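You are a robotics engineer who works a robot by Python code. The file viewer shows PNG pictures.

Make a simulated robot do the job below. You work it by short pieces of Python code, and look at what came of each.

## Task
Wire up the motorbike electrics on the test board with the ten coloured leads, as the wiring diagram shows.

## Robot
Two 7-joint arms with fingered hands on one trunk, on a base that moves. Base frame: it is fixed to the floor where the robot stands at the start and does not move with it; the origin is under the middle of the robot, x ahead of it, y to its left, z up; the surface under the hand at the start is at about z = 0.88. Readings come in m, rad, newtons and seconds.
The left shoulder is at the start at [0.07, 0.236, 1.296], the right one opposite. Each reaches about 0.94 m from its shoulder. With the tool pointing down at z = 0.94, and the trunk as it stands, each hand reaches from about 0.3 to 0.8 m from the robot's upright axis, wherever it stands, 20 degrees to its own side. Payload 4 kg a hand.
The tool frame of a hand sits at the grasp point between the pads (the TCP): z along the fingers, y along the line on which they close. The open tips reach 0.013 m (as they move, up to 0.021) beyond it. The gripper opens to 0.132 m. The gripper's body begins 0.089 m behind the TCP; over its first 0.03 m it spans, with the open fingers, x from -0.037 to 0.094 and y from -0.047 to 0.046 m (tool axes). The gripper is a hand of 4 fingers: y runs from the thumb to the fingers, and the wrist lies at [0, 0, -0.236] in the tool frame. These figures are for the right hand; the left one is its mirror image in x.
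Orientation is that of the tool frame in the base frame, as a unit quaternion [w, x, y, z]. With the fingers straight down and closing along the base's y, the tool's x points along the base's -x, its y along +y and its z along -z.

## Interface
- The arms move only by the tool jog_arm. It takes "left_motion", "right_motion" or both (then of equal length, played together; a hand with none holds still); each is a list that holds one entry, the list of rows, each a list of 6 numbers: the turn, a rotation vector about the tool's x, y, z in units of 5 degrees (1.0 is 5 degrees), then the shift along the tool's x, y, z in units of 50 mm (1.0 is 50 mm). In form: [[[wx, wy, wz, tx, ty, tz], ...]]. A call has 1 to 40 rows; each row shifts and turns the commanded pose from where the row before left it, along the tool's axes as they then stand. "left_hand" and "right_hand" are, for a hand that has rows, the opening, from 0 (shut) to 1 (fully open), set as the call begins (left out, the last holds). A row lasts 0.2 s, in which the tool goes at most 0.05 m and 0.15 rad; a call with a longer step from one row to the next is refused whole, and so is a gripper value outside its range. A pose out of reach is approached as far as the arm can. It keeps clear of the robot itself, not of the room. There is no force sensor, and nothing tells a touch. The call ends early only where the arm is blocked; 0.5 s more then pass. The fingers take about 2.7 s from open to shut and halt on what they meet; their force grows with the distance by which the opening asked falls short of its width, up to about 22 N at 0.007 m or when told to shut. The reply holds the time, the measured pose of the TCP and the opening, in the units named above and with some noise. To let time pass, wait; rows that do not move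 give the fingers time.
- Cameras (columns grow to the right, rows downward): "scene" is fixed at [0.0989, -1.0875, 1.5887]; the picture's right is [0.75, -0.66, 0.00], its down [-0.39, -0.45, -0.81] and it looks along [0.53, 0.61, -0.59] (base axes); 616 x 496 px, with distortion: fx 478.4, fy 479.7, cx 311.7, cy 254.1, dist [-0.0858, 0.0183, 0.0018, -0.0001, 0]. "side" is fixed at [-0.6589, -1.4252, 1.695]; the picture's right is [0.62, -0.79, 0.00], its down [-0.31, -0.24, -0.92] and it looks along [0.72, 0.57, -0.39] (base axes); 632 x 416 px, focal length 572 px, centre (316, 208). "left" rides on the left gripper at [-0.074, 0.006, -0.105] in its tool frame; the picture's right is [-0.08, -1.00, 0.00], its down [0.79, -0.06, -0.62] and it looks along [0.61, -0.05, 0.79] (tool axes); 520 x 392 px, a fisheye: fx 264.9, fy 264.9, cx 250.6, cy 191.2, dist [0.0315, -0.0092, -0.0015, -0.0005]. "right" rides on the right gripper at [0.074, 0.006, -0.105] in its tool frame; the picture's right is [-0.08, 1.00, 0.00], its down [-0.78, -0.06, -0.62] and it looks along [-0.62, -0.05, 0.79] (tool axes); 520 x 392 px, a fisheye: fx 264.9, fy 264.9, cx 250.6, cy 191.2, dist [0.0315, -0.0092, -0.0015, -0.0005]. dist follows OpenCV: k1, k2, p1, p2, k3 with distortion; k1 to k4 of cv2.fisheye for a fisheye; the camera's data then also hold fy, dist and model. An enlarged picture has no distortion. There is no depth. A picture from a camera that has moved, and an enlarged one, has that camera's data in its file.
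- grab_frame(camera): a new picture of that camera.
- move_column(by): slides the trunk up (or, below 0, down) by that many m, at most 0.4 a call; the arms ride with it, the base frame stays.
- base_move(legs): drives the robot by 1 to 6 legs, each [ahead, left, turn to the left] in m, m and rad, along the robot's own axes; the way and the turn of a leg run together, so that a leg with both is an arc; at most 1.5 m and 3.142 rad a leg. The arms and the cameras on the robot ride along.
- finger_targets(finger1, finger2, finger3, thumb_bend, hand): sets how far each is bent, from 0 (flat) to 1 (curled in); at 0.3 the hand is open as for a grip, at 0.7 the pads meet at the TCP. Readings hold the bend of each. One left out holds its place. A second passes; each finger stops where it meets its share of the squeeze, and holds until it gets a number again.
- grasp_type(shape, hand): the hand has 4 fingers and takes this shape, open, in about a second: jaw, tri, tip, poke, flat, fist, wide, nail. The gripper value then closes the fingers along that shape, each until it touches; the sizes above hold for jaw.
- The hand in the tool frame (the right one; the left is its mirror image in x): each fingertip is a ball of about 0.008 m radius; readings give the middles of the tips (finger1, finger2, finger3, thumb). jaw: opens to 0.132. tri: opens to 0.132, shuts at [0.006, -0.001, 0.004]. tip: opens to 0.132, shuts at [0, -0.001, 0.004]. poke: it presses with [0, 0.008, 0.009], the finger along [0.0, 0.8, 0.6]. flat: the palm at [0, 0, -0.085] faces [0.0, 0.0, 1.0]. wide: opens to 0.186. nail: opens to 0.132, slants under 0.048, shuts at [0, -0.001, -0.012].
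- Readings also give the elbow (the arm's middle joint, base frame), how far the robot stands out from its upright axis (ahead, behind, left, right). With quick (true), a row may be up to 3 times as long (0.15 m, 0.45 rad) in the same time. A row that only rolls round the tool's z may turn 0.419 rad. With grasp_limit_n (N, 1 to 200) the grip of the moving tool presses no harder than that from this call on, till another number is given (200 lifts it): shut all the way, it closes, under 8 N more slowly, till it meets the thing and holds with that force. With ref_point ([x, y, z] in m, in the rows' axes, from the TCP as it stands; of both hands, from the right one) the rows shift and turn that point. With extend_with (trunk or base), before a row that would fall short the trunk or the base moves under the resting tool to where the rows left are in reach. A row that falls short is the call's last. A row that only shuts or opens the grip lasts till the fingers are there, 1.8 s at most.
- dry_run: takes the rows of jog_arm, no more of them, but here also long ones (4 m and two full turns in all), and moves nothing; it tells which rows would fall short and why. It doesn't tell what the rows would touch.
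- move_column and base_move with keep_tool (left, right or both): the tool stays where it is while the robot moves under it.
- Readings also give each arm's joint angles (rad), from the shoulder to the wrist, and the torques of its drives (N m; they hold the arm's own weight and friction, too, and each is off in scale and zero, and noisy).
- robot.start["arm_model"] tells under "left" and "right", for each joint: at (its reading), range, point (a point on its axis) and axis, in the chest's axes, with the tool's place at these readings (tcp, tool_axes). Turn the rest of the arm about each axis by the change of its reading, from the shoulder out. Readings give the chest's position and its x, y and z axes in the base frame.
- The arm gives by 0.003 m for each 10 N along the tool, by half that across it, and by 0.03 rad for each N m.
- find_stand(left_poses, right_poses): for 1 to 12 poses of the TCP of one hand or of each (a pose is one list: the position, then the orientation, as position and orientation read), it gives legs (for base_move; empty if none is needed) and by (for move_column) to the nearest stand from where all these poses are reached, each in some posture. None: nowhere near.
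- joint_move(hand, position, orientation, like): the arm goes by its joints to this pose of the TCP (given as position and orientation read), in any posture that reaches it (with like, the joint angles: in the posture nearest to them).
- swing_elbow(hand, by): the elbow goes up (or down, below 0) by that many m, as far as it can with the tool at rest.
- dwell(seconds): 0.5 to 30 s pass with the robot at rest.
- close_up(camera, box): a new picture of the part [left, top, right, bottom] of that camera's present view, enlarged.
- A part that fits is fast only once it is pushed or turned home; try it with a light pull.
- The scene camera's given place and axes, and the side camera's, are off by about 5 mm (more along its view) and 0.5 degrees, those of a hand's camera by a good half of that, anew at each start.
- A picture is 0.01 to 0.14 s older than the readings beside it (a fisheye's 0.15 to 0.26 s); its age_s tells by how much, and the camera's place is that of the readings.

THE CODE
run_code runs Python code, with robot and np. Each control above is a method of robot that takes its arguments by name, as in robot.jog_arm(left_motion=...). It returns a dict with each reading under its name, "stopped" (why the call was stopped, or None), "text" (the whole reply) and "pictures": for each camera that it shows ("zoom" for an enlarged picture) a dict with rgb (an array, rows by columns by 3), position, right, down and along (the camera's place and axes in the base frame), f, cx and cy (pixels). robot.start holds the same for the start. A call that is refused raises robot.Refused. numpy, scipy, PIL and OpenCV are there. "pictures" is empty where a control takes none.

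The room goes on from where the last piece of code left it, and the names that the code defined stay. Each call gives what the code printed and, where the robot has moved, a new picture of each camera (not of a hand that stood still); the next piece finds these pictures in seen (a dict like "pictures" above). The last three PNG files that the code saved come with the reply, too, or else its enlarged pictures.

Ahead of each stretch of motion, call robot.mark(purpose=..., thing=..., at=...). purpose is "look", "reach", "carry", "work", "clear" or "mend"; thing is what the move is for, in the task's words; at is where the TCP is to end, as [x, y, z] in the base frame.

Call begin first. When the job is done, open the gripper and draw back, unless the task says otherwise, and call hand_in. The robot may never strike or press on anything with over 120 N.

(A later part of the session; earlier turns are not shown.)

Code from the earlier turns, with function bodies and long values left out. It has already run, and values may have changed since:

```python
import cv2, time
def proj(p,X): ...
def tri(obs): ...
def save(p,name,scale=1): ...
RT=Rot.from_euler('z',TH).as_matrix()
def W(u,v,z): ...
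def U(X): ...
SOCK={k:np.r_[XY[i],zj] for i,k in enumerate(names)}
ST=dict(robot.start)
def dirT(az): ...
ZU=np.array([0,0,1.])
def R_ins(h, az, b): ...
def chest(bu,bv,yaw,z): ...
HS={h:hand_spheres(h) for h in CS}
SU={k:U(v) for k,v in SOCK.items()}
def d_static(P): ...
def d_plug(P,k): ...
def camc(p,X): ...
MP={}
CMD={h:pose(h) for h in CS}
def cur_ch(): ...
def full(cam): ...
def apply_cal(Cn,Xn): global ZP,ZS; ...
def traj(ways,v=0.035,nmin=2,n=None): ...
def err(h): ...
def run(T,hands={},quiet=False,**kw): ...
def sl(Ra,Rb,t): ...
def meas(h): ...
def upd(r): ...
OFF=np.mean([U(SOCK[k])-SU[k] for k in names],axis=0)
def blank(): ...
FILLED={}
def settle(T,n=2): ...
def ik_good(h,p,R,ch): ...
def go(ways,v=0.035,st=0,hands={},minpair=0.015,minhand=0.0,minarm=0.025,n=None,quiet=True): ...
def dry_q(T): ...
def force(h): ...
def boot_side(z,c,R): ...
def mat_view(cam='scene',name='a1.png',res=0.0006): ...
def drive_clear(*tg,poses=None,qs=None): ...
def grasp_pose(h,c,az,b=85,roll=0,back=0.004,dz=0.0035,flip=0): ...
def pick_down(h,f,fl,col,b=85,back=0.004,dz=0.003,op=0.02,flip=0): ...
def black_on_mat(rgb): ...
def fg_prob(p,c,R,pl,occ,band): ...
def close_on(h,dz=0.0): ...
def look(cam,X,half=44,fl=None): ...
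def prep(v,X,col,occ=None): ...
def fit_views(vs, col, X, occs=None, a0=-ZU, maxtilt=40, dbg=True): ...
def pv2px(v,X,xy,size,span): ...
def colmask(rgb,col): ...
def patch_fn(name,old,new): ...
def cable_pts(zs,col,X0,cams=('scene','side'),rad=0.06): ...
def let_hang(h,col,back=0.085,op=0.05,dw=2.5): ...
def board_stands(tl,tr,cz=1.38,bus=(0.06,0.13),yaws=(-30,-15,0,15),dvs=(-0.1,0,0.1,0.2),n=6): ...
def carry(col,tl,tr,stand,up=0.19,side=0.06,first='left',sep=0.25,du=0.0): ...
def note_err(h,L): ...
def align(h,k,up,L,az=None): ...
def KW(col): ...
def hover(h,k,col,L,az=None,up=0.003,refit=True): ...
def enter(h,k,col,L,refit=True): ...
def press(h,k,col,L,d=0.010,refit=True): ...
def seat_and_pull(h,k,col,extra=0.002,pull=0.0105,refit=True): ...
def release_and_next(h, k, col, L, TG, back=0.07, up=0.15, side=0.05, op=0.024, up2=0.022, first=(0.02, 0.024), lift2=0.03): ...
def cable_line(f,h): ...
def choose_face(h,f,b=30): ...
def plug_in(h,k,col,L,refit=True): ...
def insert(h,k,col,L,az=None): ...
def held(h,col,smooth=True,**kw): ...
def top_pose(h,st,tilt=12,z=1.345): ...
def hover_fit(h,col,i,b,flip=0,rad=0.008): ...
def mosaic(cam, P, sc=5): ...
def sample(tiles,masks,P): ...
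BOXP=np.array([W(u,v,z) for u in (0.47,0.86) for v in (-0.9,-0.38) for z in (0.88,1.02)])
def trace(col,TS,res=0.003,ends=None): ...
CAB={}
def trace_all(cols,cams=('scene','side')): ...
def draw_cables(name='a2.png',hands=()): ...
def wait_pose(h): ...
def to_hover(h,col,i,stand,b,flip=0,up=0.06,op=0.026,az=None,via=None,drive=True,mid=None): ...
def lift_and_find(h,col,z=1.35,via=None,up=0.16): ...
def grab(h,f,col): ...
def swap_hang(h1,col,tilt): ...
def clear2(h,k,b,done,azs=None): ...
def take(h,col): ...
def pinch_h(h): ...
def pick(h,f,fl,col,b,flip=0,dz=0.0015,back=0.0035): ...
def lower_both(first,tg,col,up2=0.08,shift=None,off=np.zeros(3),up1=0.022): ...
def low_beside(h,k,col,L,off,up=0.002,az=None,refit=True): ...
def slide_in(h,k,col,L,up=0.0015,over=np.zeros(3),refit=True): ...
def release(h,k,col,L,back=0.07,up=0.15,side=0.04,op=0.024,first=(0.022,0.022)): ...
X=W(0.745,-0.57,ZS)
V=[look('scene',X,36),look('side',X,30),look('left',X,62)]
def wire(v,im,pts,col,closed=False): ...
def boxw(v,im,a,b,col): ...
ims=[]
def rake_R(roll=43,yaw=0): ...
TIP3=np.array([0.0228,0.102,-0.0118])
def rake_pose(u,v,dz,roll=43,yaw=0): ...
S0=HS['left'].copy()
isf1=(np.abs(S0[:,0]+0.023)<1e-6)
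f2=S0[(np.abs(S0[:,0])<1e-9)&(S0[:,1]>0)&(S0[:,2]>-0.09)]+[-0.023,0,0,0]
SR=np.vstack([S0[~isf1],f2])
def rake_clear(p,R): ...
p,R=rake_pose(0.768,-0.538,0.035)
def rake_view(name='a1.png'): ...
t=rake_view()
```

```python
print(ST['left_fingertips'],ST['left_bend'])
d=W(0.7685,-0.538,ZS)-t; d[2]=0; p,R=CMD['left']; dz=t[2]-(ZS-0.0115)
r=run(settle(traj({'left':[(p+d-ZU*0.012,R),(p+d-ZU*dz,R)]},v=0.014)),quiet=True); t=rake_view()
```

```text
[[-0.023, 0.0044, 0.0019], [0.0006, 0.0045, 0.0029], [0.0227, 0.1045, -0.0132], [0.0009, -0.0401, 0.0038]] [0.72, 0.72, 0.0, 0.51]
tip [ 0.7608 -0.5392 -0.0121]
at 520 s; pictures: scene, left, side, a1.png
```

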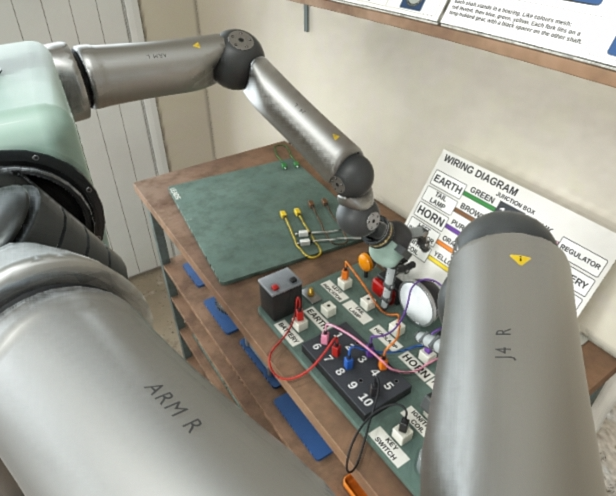

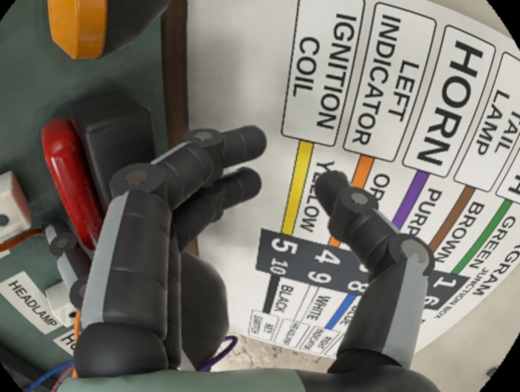

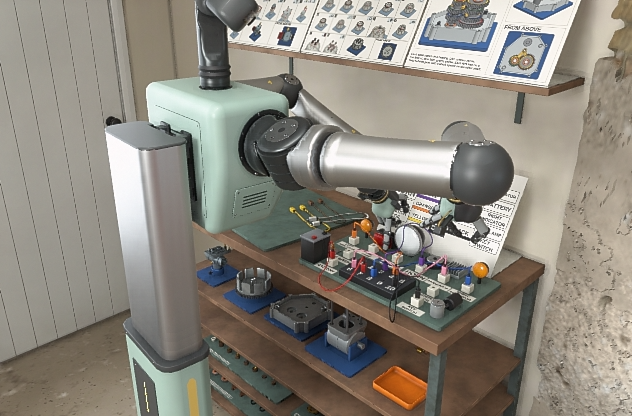

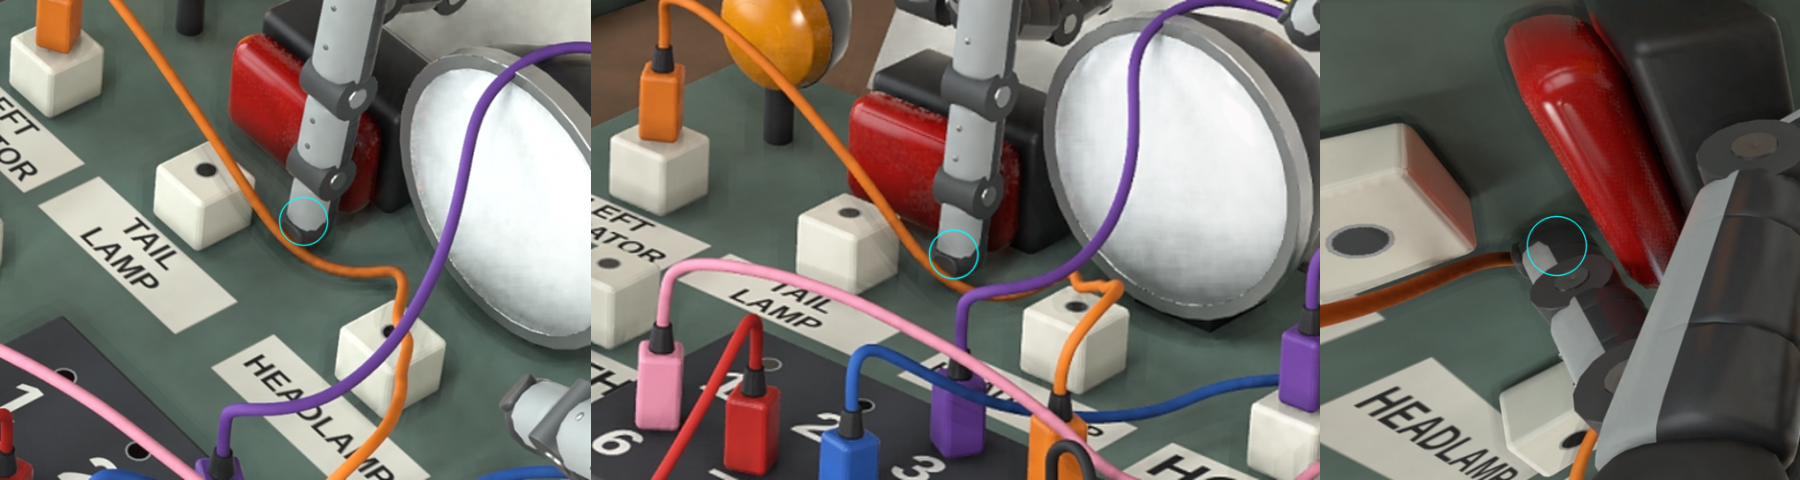

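```python
print(ST['left_fingertips'],ST['left_bend'],err('left'))
pm,Rm=meas('left'); t0=pm+Rm@np.array([0.0227,0.1045,-0.0132]); print(U(t0)-[0,0,ZS])
robot.mark(purpose='work',thing='orange lead, drawn off the HEADLAMP and TAIL LAMP sockets',at=[float(x) for x in CMD['left'][0]+W(-0.078,-0.015,0)])
p,R=CMD['left']; e=W(0.690,-0.553,ZS-0.0115)-t0
r=run(settle(traj({'left':[(p+W(-0.022,-0.010,0)+ZU*e[2],R),(p+e,R)]},v=0.012)),quiet=True); t=rake_view(); print(ST['left_fingertips'])
```

```text
[[-0.023, 0.0044, 0.0019], [0.0006, 0.0045, 0.0029], [0.0222, 0.1093, -0.0185], [0.0009, -0.0401, 0.0038]] [0.72, 0.72, 0.0, 0.51] (array([ 0.2, -0.9,  0. ]), np.float64(0.16))
[ 0.7679 -0.5397 -0.0127]
tip [ 0.6899 -0.5528 -0.0123]
[[-0.023, 0.0044, 0.0019], [0.0006, 0.0045, 0.0029], [0.0236, 0.104, -0.0127], [0.0009, -0.0401, 0.0038]]
at 523 s; pictures: scene, left, side, a1.png
```

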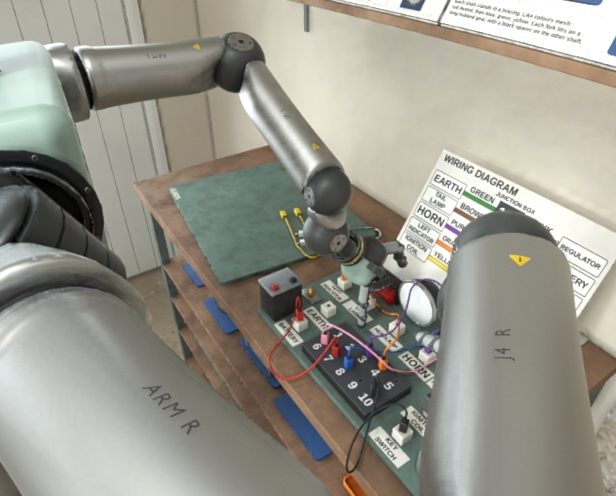

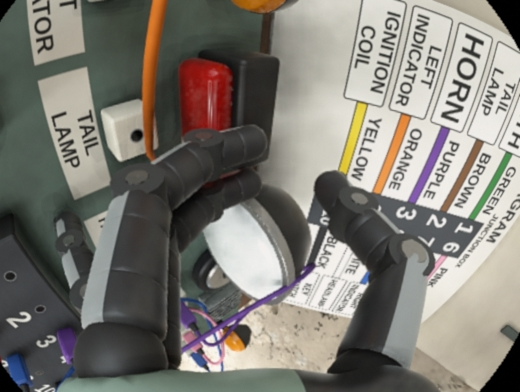

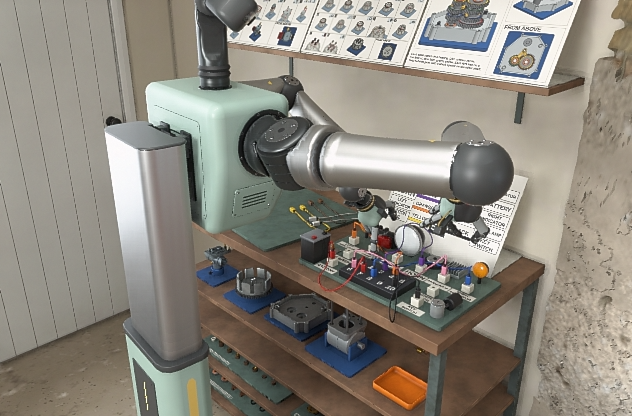

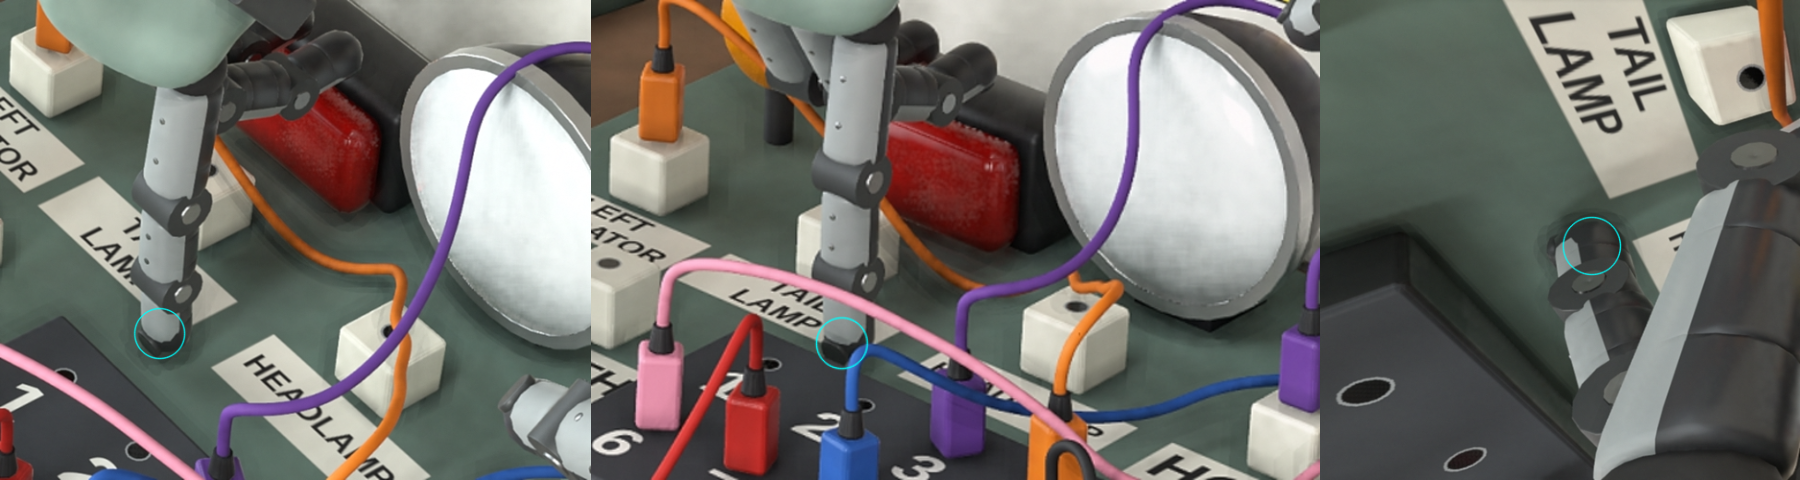

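```python
pm,Rm=meas('left'); t=pm+Rm@np.array(ST['left_fingertips'][2])
vs,vd,vl=look('scene',W(0.735,-0.56,ZS+0.01),46),look('side',W(0.735,-0.56,ZS+0.01),38),look('left',t-ZU*0.01,80)
Xb,e=tri([(vs,np.array([237,300])*496/480),(vl,np.array([289,197])*520/480)]); print('label corner',np.round(U(Xb)-[0,0,ZS],4),e)
vs,vd=look('scene',W(0.75,-0.55,ZS-0.005),24),look('side',W(0.75,-0.55,ZS-0.005),20)
def centre_line(views,col,vv,box):
    Ds=[]
    for v in views:
        m=colmask(v['rgb'],col).astype(np.uint8); Ds.append(cv2.GaussianBlur(cv2.distanceTransform(m,cv2.DIST_L2,3)-cv2.distanceTransform(1-m,cv2.DIST_L2,3),(0,0),1.5))
    for y in vv:
        g=np.mgrid[box[0]:box[1]:0.0003,box[2]:box[3]:0.0003].reshape(2,-1).T; P=np.c_[g[:,0],np.full(len(g),y),g[:,1]+ZS]@RT.T; s=0
        for v,D in zip(views,Ds): uv=proj(v,P); s=s+D[np.int32(uv[:,1]).clip(0,D.shape[0]-1),np.int32(uv[:,0]).clip(0,D.shape[1]-1)]
        j=np.argmax(s); print(y,np.round(g[j],4),round(float(s[j]),1))
centre_line([vs,vd],'orange',[-0.524,-0.53,-0.536,-0.542,-0.55,-0.56],(0.735,0.775,-0.026,0.02))
z3=look('side',t,10); z4=look('scene',t,12)
for v in (z3,z4):
    u=proj(v,t); cv2.circle(v['rgb'],(int(u[0]),int(u[1])),int(0.008*v['f']/camc(v,t)[2]),(0,255,255),1,cv2.LINE_AA)
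save(np.hstack([cv2.resize(x['rgb'],(int(x['rgb'].shape[1]*400/x['rgb'].shape[0]),400)) for x in (vs,z3,z4)]),'a1.png')
```

```text
label corner [ 0.7089 -0.5489 -0.0149] [12.12, 12.12]
-0.524 [0.7452 0.004 ] 18.1
-0.53 [ 0.7491 -0.0047] 17.6
-0.536 [ 0.753  -0.0122] 16.7
-0.542 [ 0.7563 -0.017 ] 14.7
-0.55 [ 0.7572 -0.0173] 13.7
-0.56 [ 0.7527 -0.0098] -6.1
at 523 s; pictures: a1.png
```

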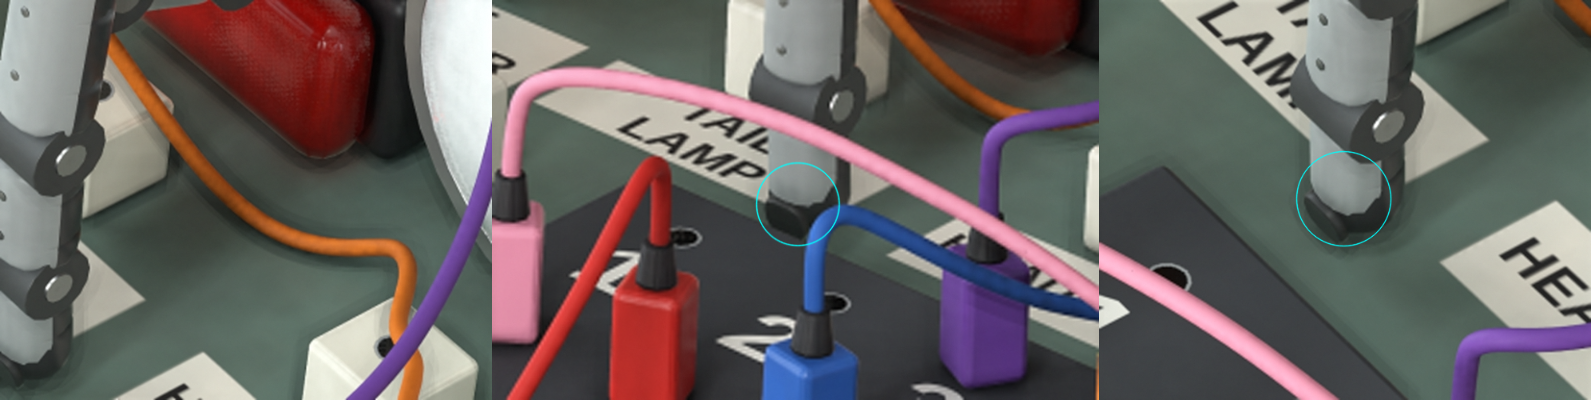

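```python
vs=look('scene',W(0.735,-0.56,ZS+0.01),46)
for a,b in (((237,300),(375,165)),((178,333),(289,197))):
    Xb,e=tri([(vs,np.array(a)*496/480),(vl,np.array(b)*520/480)]); print('label corner',np.round(U(Xb)-[0,0,ZS],4),e)
blank()
```

```text
label corner [ 0.7243 -0.5463 -0.0219] [2.13, 2.13]
label corner [ 0.7    -0.547  -0.0219] [1.75, 1.75]
at 523 s; pictures: none, as the robot has not moved
```

```python
TIP3=np.array([0.023,0.1043,-0.013]); pm,Rm=meas('left'); e0=pm-CMD['left'][0]; print(np.round(U(e0)*1000,1))
def rk(u,v,dz,roll): p,R=rake_pose(u,v,dz,roll); return p-e0*0.7,R
robot.mark(purpose='mend',thing='orange lead lying on the HEADLAMP socket',at=[float(x) for x in rk(0.768,-0.536,-0.0155,53)[0]])
w=[rk(0.705,-0.552,0.008,45),rk(0.745,-0.545,0.016,51),rk(0.7635,-0.537,0.013,53),rk(0.768,-0.536,-0.0155,53)]
for x in w: print(rake_clear(*x), round(ik_good('left',*x,cur_ch())[0],2))
T=settle(traj({'left':w},v=0.016))
if dry_q(T): run(T,quiet=True); t=rake_view(); print(ST['left_fingertips'],err('left'))
```

```text
[-2.4 -0.8 -1.6]
([(17.9, [0, 17, 4]), (19.3, [0, 22, -4]), (19.8, [0, -20, 4])], 66, {'blue': 91, 'orange': 22, 'pink': 91, 'purple': 56}) 0.33
([(20.8, [23, 100, -10]), (21.9, [0, 34, -21]), (22.3, [0, 27, -12])], 68, {'blue': 113, 'orange': 17, 'pink': 123, 'purple': 48}) 0.45
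([(4.9, [23, 100, -10]), (10.7, [23, 91, -21]), (17.2, [23, 82, -31])], 66, {'blue': 127, 'orange': 19, 'pink': 134, 'purple': 49}) 0.56
([(0.4, [23, 100, -10]), (3.0, [23, 91, -21]), (5.6, [23, 82, -31])], 55, {'blue': 126, 'orange': 12, 'pink': 117, 'purple': 50}) 0.67
tip [ 0.7663 -0.5358 -0.0132]
[[-0.023, 0.0044, 0.0019], [0.0006, 0.0045, 0.0029], [0.0227, 0.1058, -0.0164], [0.0009, -0.0401, 0.0038]] (array([ 0.6, -1.1, -0.2]), np.float64(0.34))
at 526 s; pictures: scene, left, side, a1.png
```

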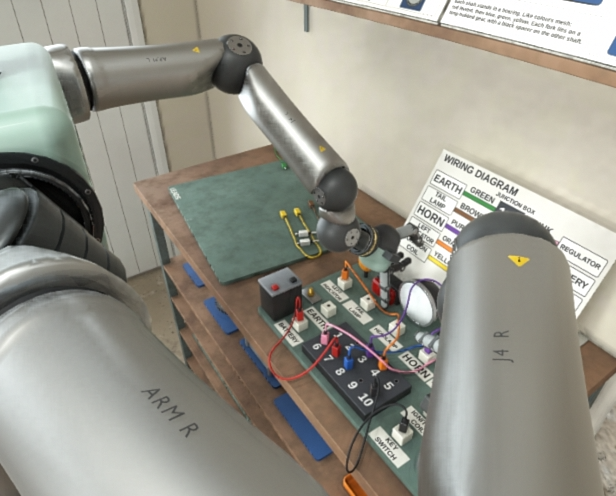

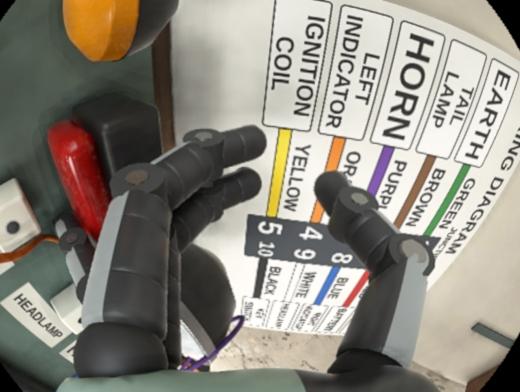

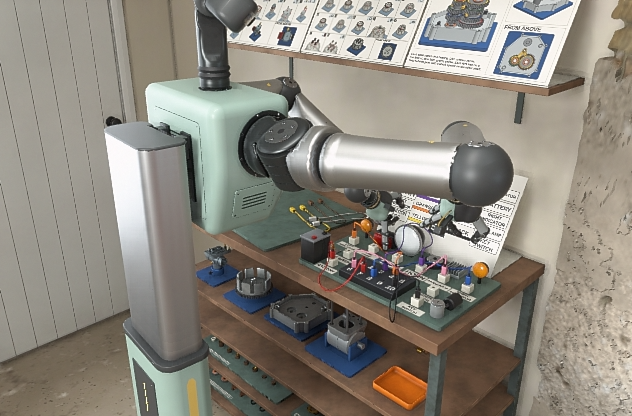

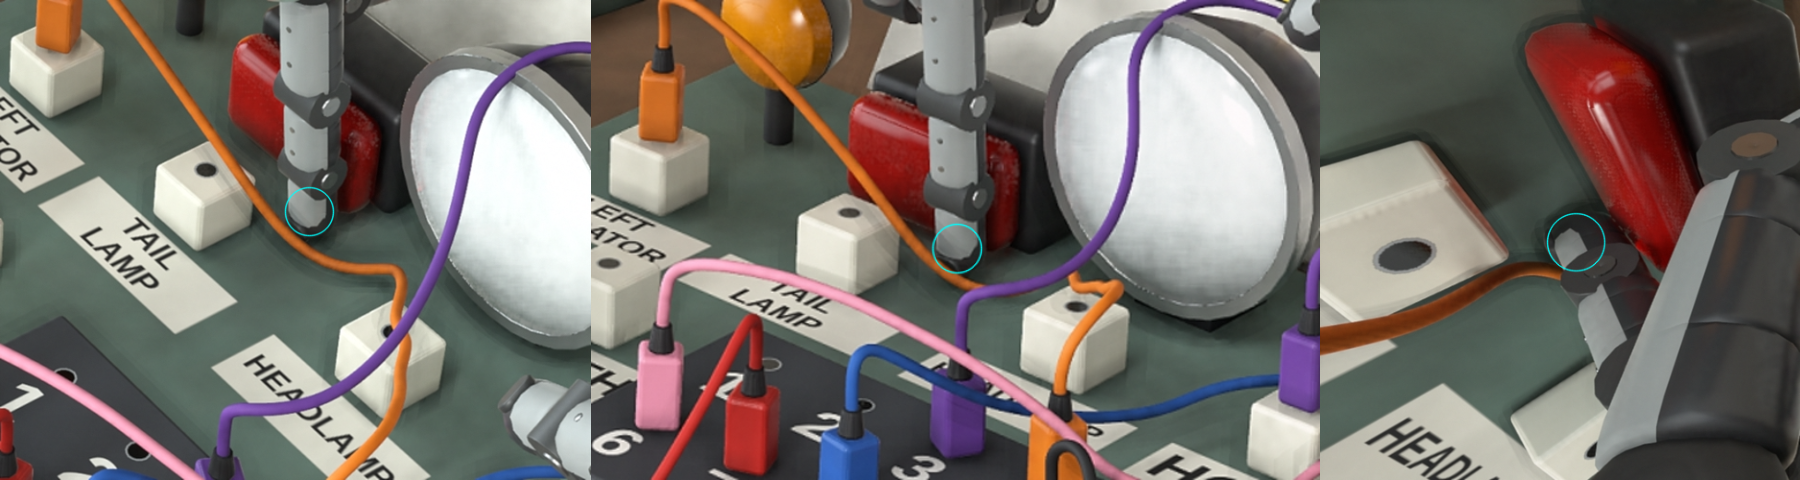

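```python
pm,Rm=meas('left'); e0=(pm-CMD['left'][0])/0.7; print(np.round(U(e0*0.7)*1000,1))
robot.mark(purpose='work',thing='orange lead, drawn off the HEADLAMP and TAIL LAMP sockets',at=[float(x) for x in rk(0.69,-0.55,-0.016,42)[0]])
T=settle(traj({'left':[rk(0.764,-0.536,-0.0172,51),rk(0.752,-0.5365,-0.0172,44),rk(0.733,-0.540,-0.0172,41)]},v=0.009))
if dry_q(T): run(T,quiet=True); t=rake_view(); print(ST['left_fingertips'],err('left'))
```

```text
[ 0.2 -0.4  0.4]
tip [ 0.7258 -0.5392 -0.0169]
[[-0.023, 0.0044, 0.0019], [0.0006, 0.0045, 0.0029], [0.0226, 0.1077, -0.0167], [0.0009, -0.0401, 0.0038]] (array([-0.4, -0.5, -1.1]), np.float64(0.62))
at 528 s; pictures: scene, left, side, a1.png
```

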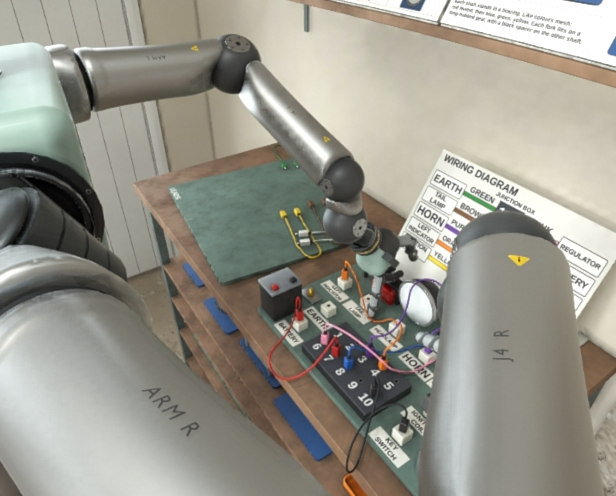

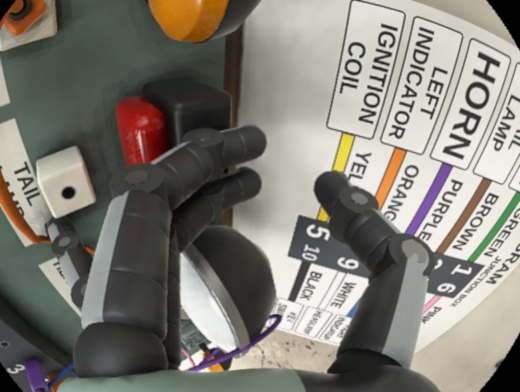

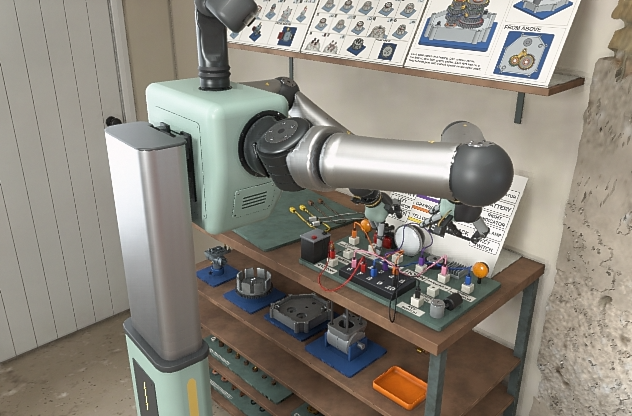

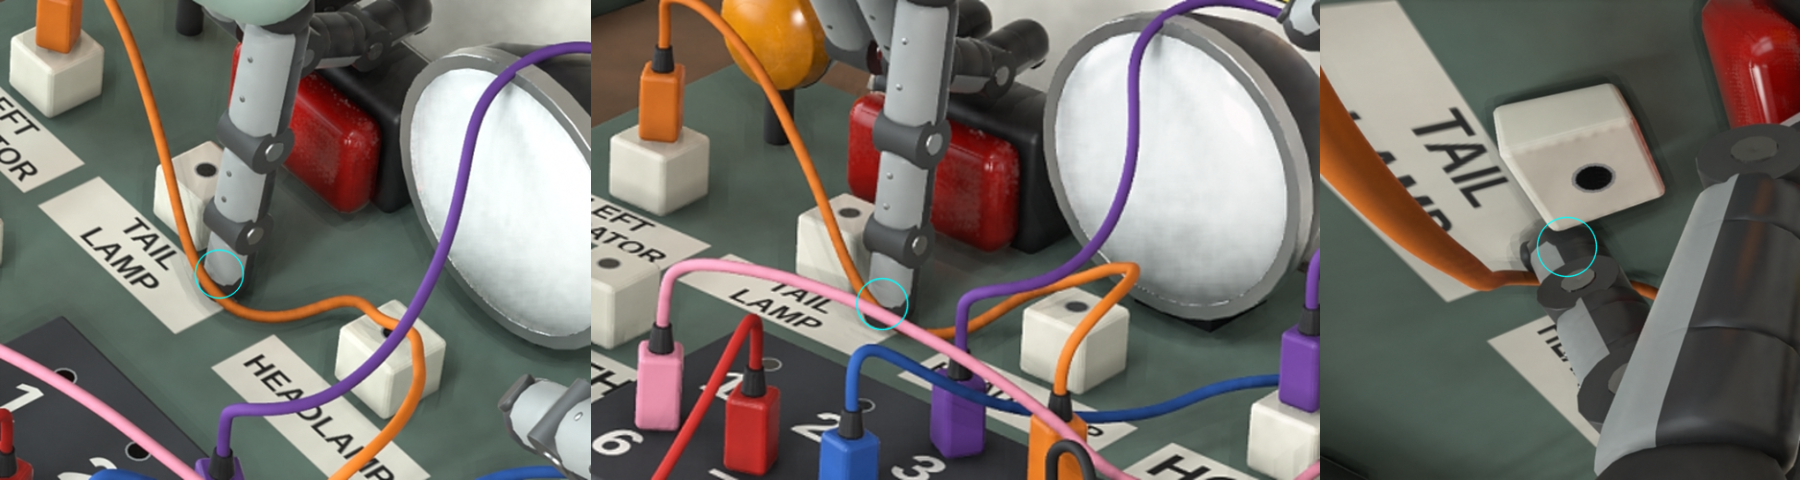

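```python
T=settle(traj({'left':[rk(0.697,-0.545,-0.0168,42)]},v=0.010))
run(T,quiet=True); t=rake_view(); print(ST['left_fingertips'],err('left'))
def trace_near(col,cams=('scene','side'),hand=None,pts=()):
    TS={c:mosaic(c,BOXP) for c in cams}
    if hand: fl=full(hand); TS[hand]=[look(hand,W(*q),70,fl) for q in pts]
    X=trace(col,TS,res=0.0025)
    if X is not None: CAB[col]=X; print(np.round(np.c_[X[::4,:2],(X[::4,2]-ZS)*1000],3).tolist())
    draw_cables()
trace_near('orange')
```

```text
tip [ 0.6895 -0.5452 -0.0162]
[[-0.023, 0.0044, 0.0019], [0.0006, 0.0045, 0.0029], [0.0232, 0.1069, -0.0166], [0.0009, -0.0401, 0.0038]] (array([ 0.9, -0.7,  0.2]), np.float64(0.37))
orange len 0.377 cost 0.09 zmax 0.971
[[0.74, -0.431, 34.416], [0.735, -0.432, 27.289], [0.729, -0.441, 25.88], [0.724, -0.451, 28.874], [0.715, -0.461, 38.353], [0.706, -0.471, 48.325], [0.705, -0.48, 53.891], [0.709, -0.487, 45.849], [0.708, -0.494, 35.852], [0.703, -0.503, 25.853], [0.697, -0.513, 16.238], [0.69, -0.523, 8.648], [0.683, -0.533, 2.323], [0.68, -0.543, -6.517], [0.681, -0.553, -12.54], [0.688, -0.563, -16.238], [0.697, -0.571, -15.211], [0.705, -0.579, -7.947], [0.712, -0.586, -1.536], [0.712, -0.596, 6.77], [0.713, -0.606, 15.47], [0.713, -0.616, 23.33], [0.714, -0.626, 29.27], [0.71, -0.636, 35.855], [0.702, -0.646, 43.601], [0.692, -0.656, 48.216], [0.683, -0.661, 48.35], [0.673, -0.663, 47.323], [0.663, -0.663, 43.352], [0.653, -0.665, 38.997]]
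at 530 s; pictures: scene, left, side, a1.png, a2.png
```

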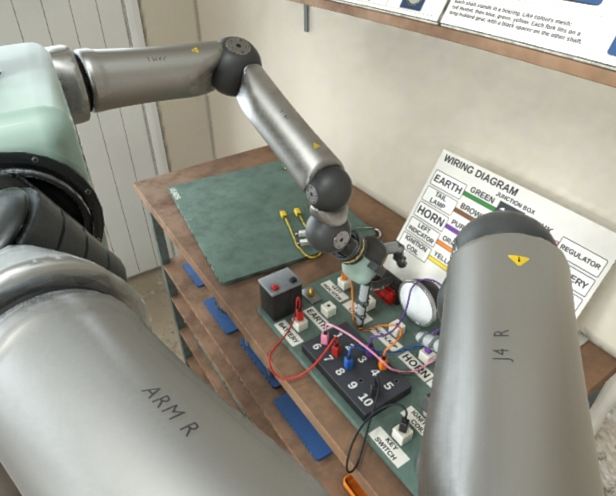

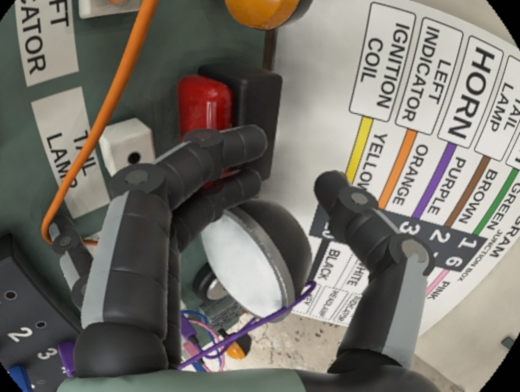

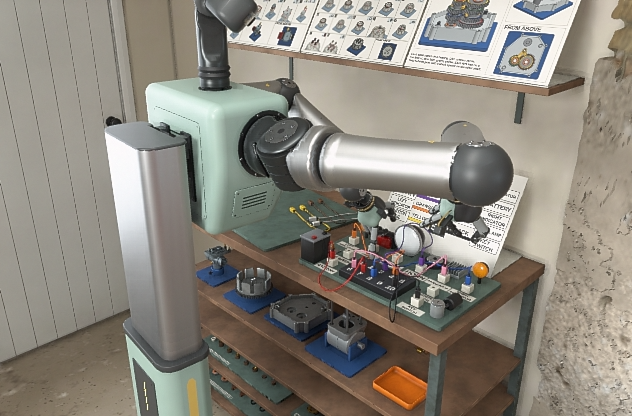

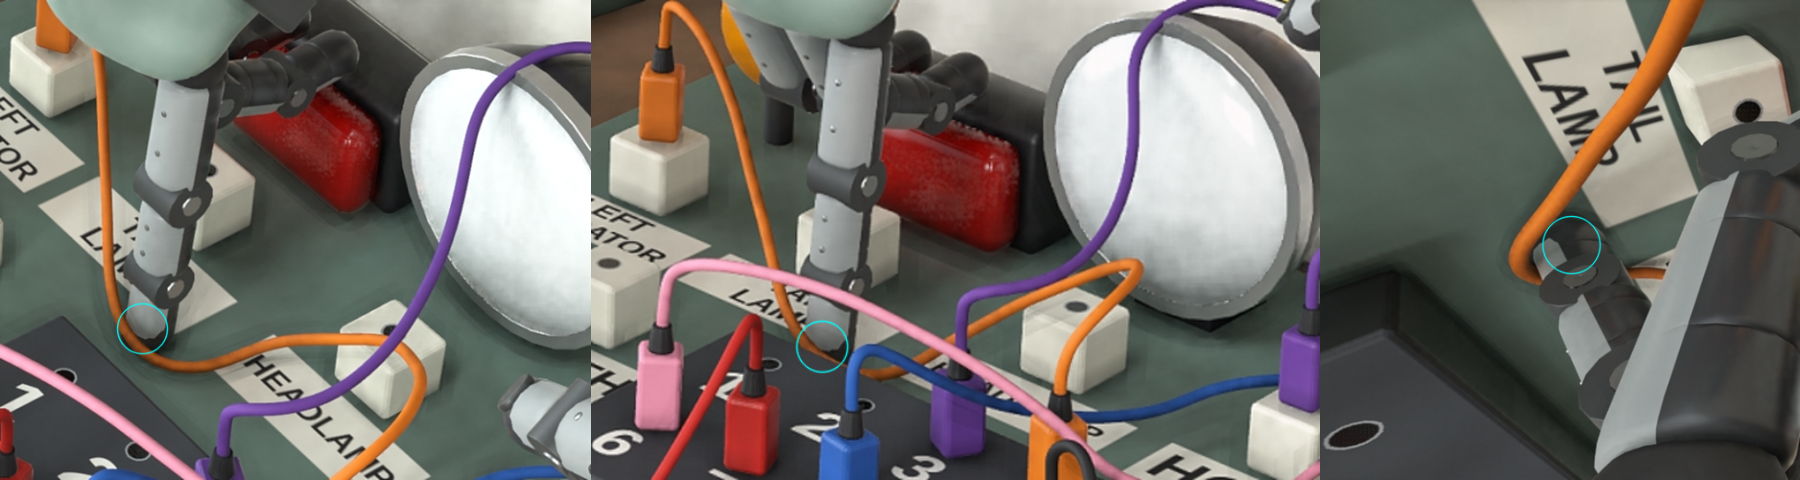

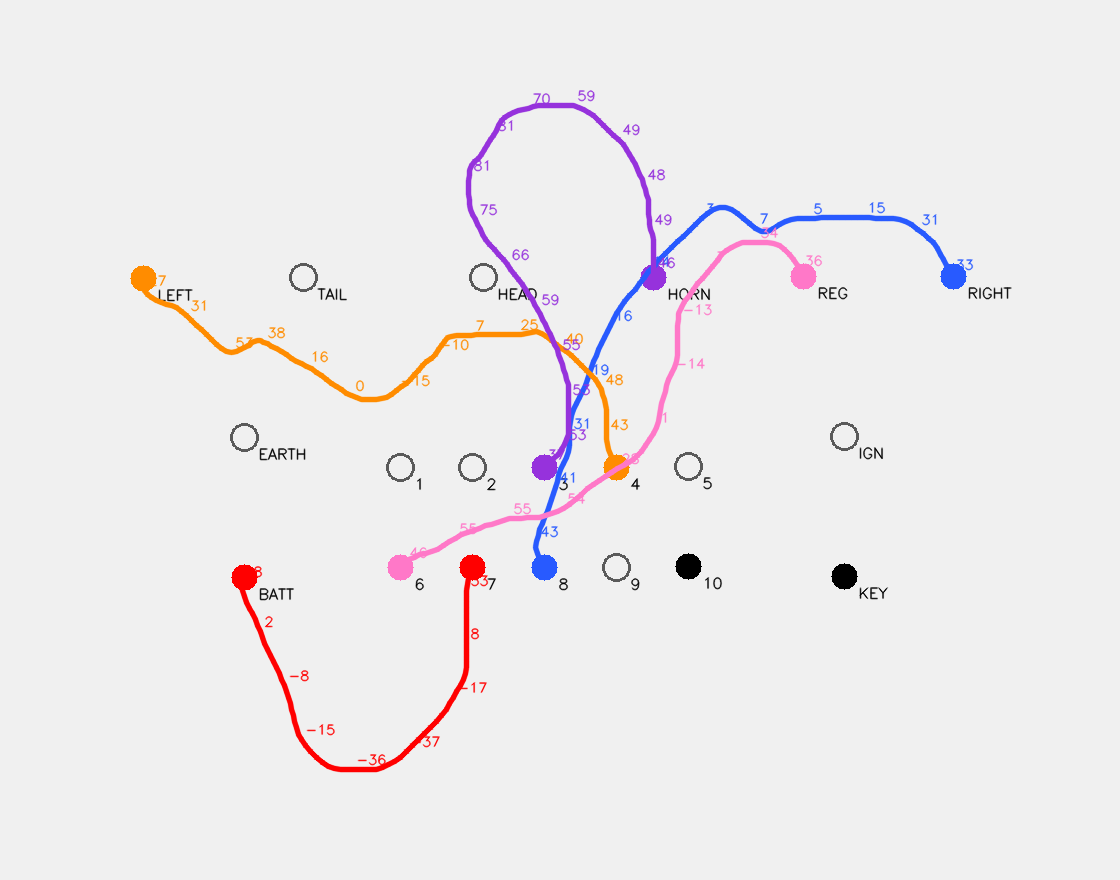

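```python
T=traj({'left':[rk(0.699,-0.574,-0.0165,42)]},v=0.010); run(T,quiet=True)
end=(W(0.66,-0.46,1.12),R_ins('left',-50,25))
robot.mark(purpose='clear',thing='orange lead',at=[float(x) for x in end[0]])
r=go({'left':[rk(0.707,-0.570,0.012,42),rk(0.70,-0.555,0.08,42),end]},v=0.028,st=1,minhand=-0.012)
upd(robot.grasp_type(shape='tip',hand='left')); print(ST['left_opening'],ST['left_bend'])
X=W(0.725,-0.57,ZS); ims=[look('scene',X,46)['rgb'],look('side',X,38)['rgb'],look('left',X,75)['rgb']]
save(np.hstack([cv2.resize(x,(int(x.shape[1]*480/x.shape[0]),480)) for x in ims]),'a1.png')
trace_near('orange',hand='left',pts=((0.72,-0.56,0.92),(0.72,-0.47,0.94),(0.69,-0.65,0.94)))
```

```text
0.0697 [0.04, 0.49, 0.0, 0.49]
orange len 0.361 cost 0.03 zmax 0.97
[[0.74, -0.432, 37.291], [0.738, -0.438, 45.334], [0.738, -0.448, 48.303], [0.738, -0.458, 45.831], [0.738, -0.468, 41.773], [0.738, -0.478, 39.158], [0.738, -0.488, 35.208], [0.738, -0.498, 30.208], [0.738, -0.508, 24.155], [0.738, -0.518, 15.831], [0.74, -0.528, 5.852], [0.74, -0.538, -4.147], [0.745, -0.548, -13.738], [0.75, -0.558, -18.735], [0.755, -0.568, -17.73], [0.76, -0.578, -10.839], [0.759, -0.588, -3.787], [0.753, -0.598, 1.938], [0.747, -0.608, 3.896], [0.738, -0.618, 13.352], [0.728, -0.628, 22.967], [0.718, -0.638, 30.557], [0.708, -0.646, 36.77], [0.698, -0.654, 43.331], [0.688, -0.661, 48.35], [0.678, -0.665, 52.323], [0.668, -0.668, 53.347], [0.658, -0.668, 52.298], [0.65, -0.668, 45.741], [0.648, -0.668, 37.292]]
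at 538 s; pictures: scene, left, side, a1.png, a2.png
```

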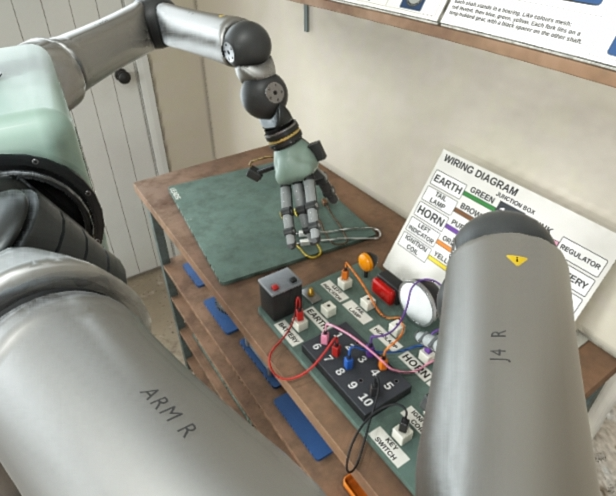

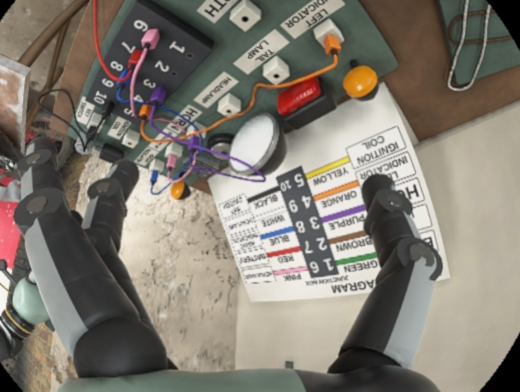

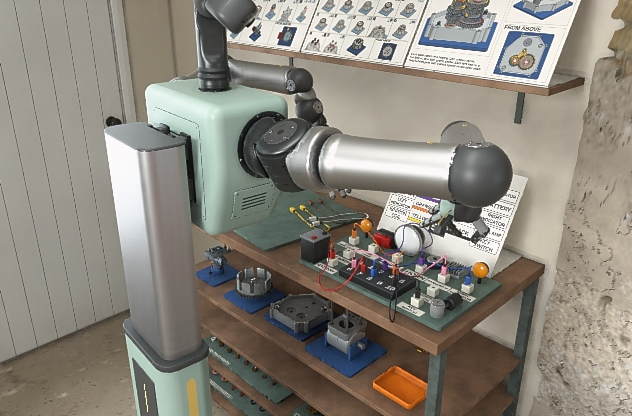

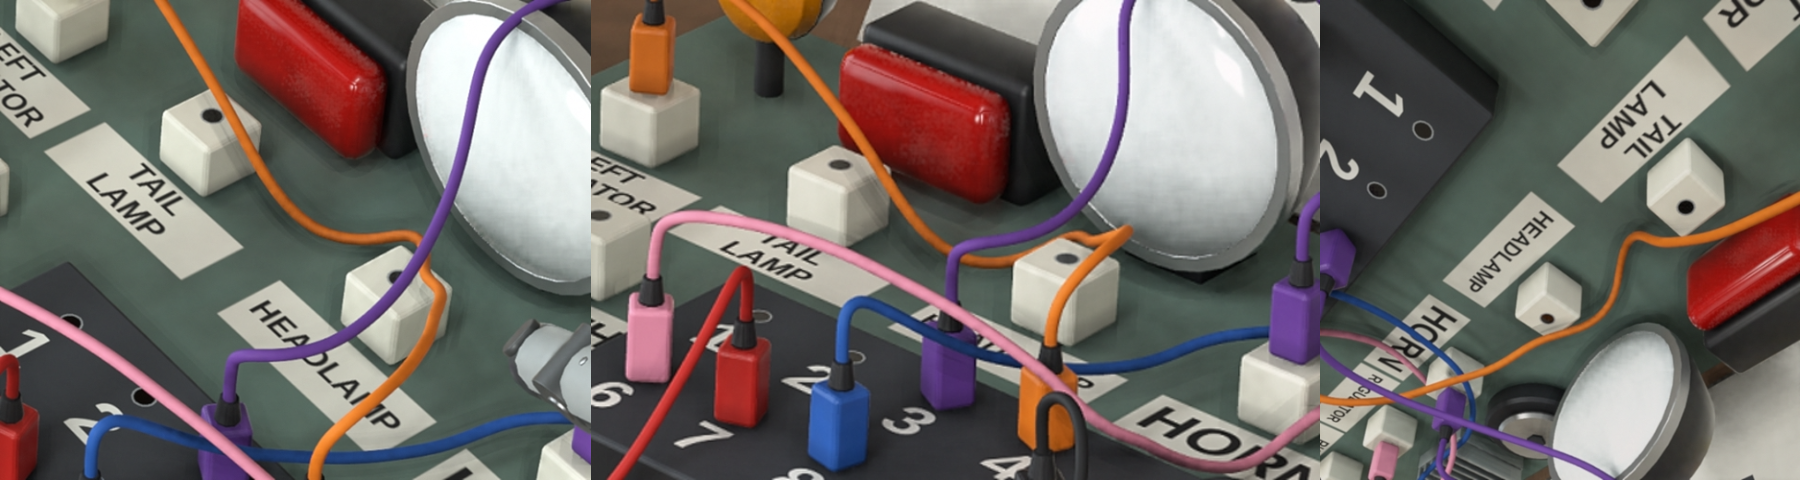

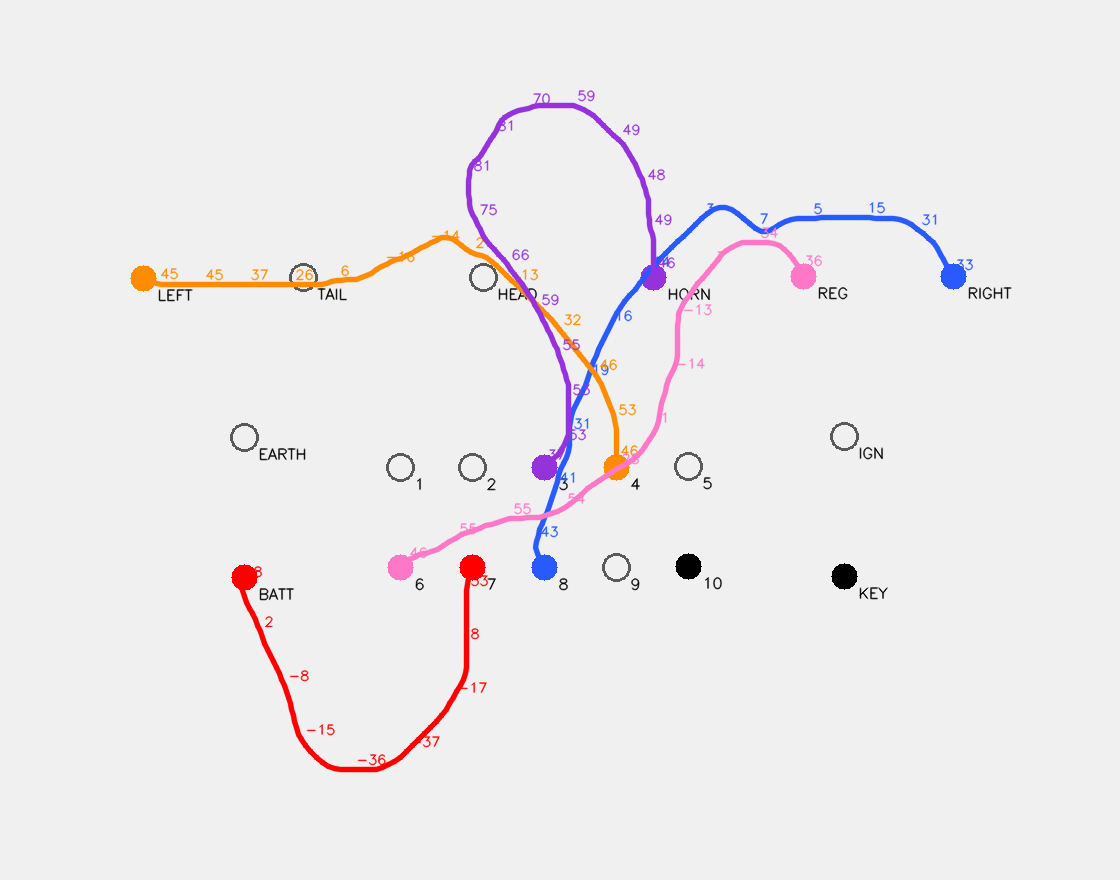

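```python
for k,h in (('HEAD','left'),('HEAD','right'),('9','right'),('9','left')): clear2(h,k,30,list(FILLED))
stand=(0.15,-0.19,0)
for b in (90,100): print(b,ik_good('left',*grasp_pose('left',MP['white'][1][0],156,b=b),chest(*stand,1.38)))
r=to_hover('left','white',1,stand,98)
if r is not None: f,fl=hover_fit('left','white',1,98)
```

```text
left HEAD
  az   -110 -100  -90  -80  -70  -60  -50  -40  -30  -20  -10    0   10   20   30   40   50   60
  stat  -22  -20  -17  -13   -7    0    8    8    9   18   23   16   10   10    9    0   -8  -18
  plug   36   23    7   -3    6  -11   -7   -5    5   14    5    7    3   -4   -5    4   14   24
  stub   39   25    8   -9    3   -4   -5    2    9    5   -1   -7    3   -2  -10   -6   -2    3
  view   22   23   23   22   22   21   20   20   21   22   23   23   22   22   21   20   20   21
  push   64   65   66   66   64   58   41   52   56   58   59   59   59   59   60   60   61   63
right HEAD
  az    -60  -50  -40  -30  -20  -10    0   10   20   30   40   50   60   70   80   90  100  110
  stat  -18  -10  -10    7    8    8   16   23   22   11    8    8    0   -7  -13  -17  -20  -22
  plug   38   36   36   40   32   30   28   27   24   24   27   28   19    8   -3  -11   -3   -5
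  stub   36   33   33   27    9    6    0    5    6    6    1   14   11    7   -1   -6    3   -2
  view   21   20   20   21   22   22   23   23   22   21   20   20   21   22   22   20   22   22
  push   58   -5   53   56   57   58   58   58   58   58   59   60   62   64   65   66   66   64
right 9
  az    -60  -50  -40  -30  -20  -10    0   10   20   30   40   50   60   70   80   90  100  110
  stat   10    8    8    8    8    8    8    9   19   19   19   19   19   19   19   19   19   19
  plug    8    3   -2   -7   -7   -7   -5   -7   -7   -7   -2    4    8   12    9    5    1   -1
  stub   -0   -5   -6   -7  -13   -7   -7   -7  -13   -7   -1    6   11   17   10    1   -2   -9
  view    8   13   18   18   18   18   18   18   18   18   18   16   11    6    2   -2    0    3
  push   31   28   23   34   45   14   22   15  -19  -31  -39  -47  -99  -99  -99  -99   -0   11
left 9
  az   -110 -100  -90  -80  -70  -60  -50  -40  -30  -20  -10    0   10   20   30   40   50   60
  stat   19   19   19   19   19   19   19   19   19   19   19   12    8    9   19   14   17   15
  plug   -1    1    5    6    7    8    3   -2   -7   -7   -7   -5   -7   -7   -7   -2    4    8
  stub   -9   -2   -4   -5   -1    7    6   -1   -7  -13   -7   -2   -7  -13   -7   -1    6   11
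  view    3    0   -2    2    6   11   16   18   18   18   18   18   18   18   18   18   13    8
  push   11   16   22   27   30   31   28   19   16   16   14  -99  -99  -99  -99  -99  -99  -99
90 (np.float64(0.03433455804130903), array([ 1.4185, -0.3671, -2.3142,  0.4942, -1.0678,  0.51  ,  0.6302]))
100 (np.float64(0.3287436881111625), array([ 1.337 , -0.0702, -1.7691,  0.8952, -1.1373, -0.1602,  0.5429]))
 drive clearance 0.124 max base u 0.153
base [ 0.154 -0.187 -0.242] None t 540.3
 wait {'d': 0.24, 'az': 65} 0.068
 sim left jm,arm,hand,err [0.281 0.134 0.069 0.   ] [ 1.53 -0.06 -1.87  1.04 -1.19  0.02  0.75]
 sim right jm,arm,hand,err [0.247 0.263 0.112 0.   ] [ 1.48  1.19 -1.49  2.24 -1.05  0.03 -0.09]
 sim rows 14 pair 0.098
 ran left t 544.3 err [ 1.1 -1.9  0.9] 0.25 open 0.0263 q [ 1.53 -0.03 -1.86  1.09 -1.18 -0.    0.76]
 ran right t 544.3 err [ 1.6 -1.4 -0.5] 0.31 open 0.0354 q [ 1.97  1.15 -2.07  2.26 -0.83  0.06 -0.03]
 flat [ 0.7586 -0.2445  0.8961] az 158.2 pitch 0.3 [0.13] [0.77]
at 544 s; pictures: scene, right, left, side, a1.png
```

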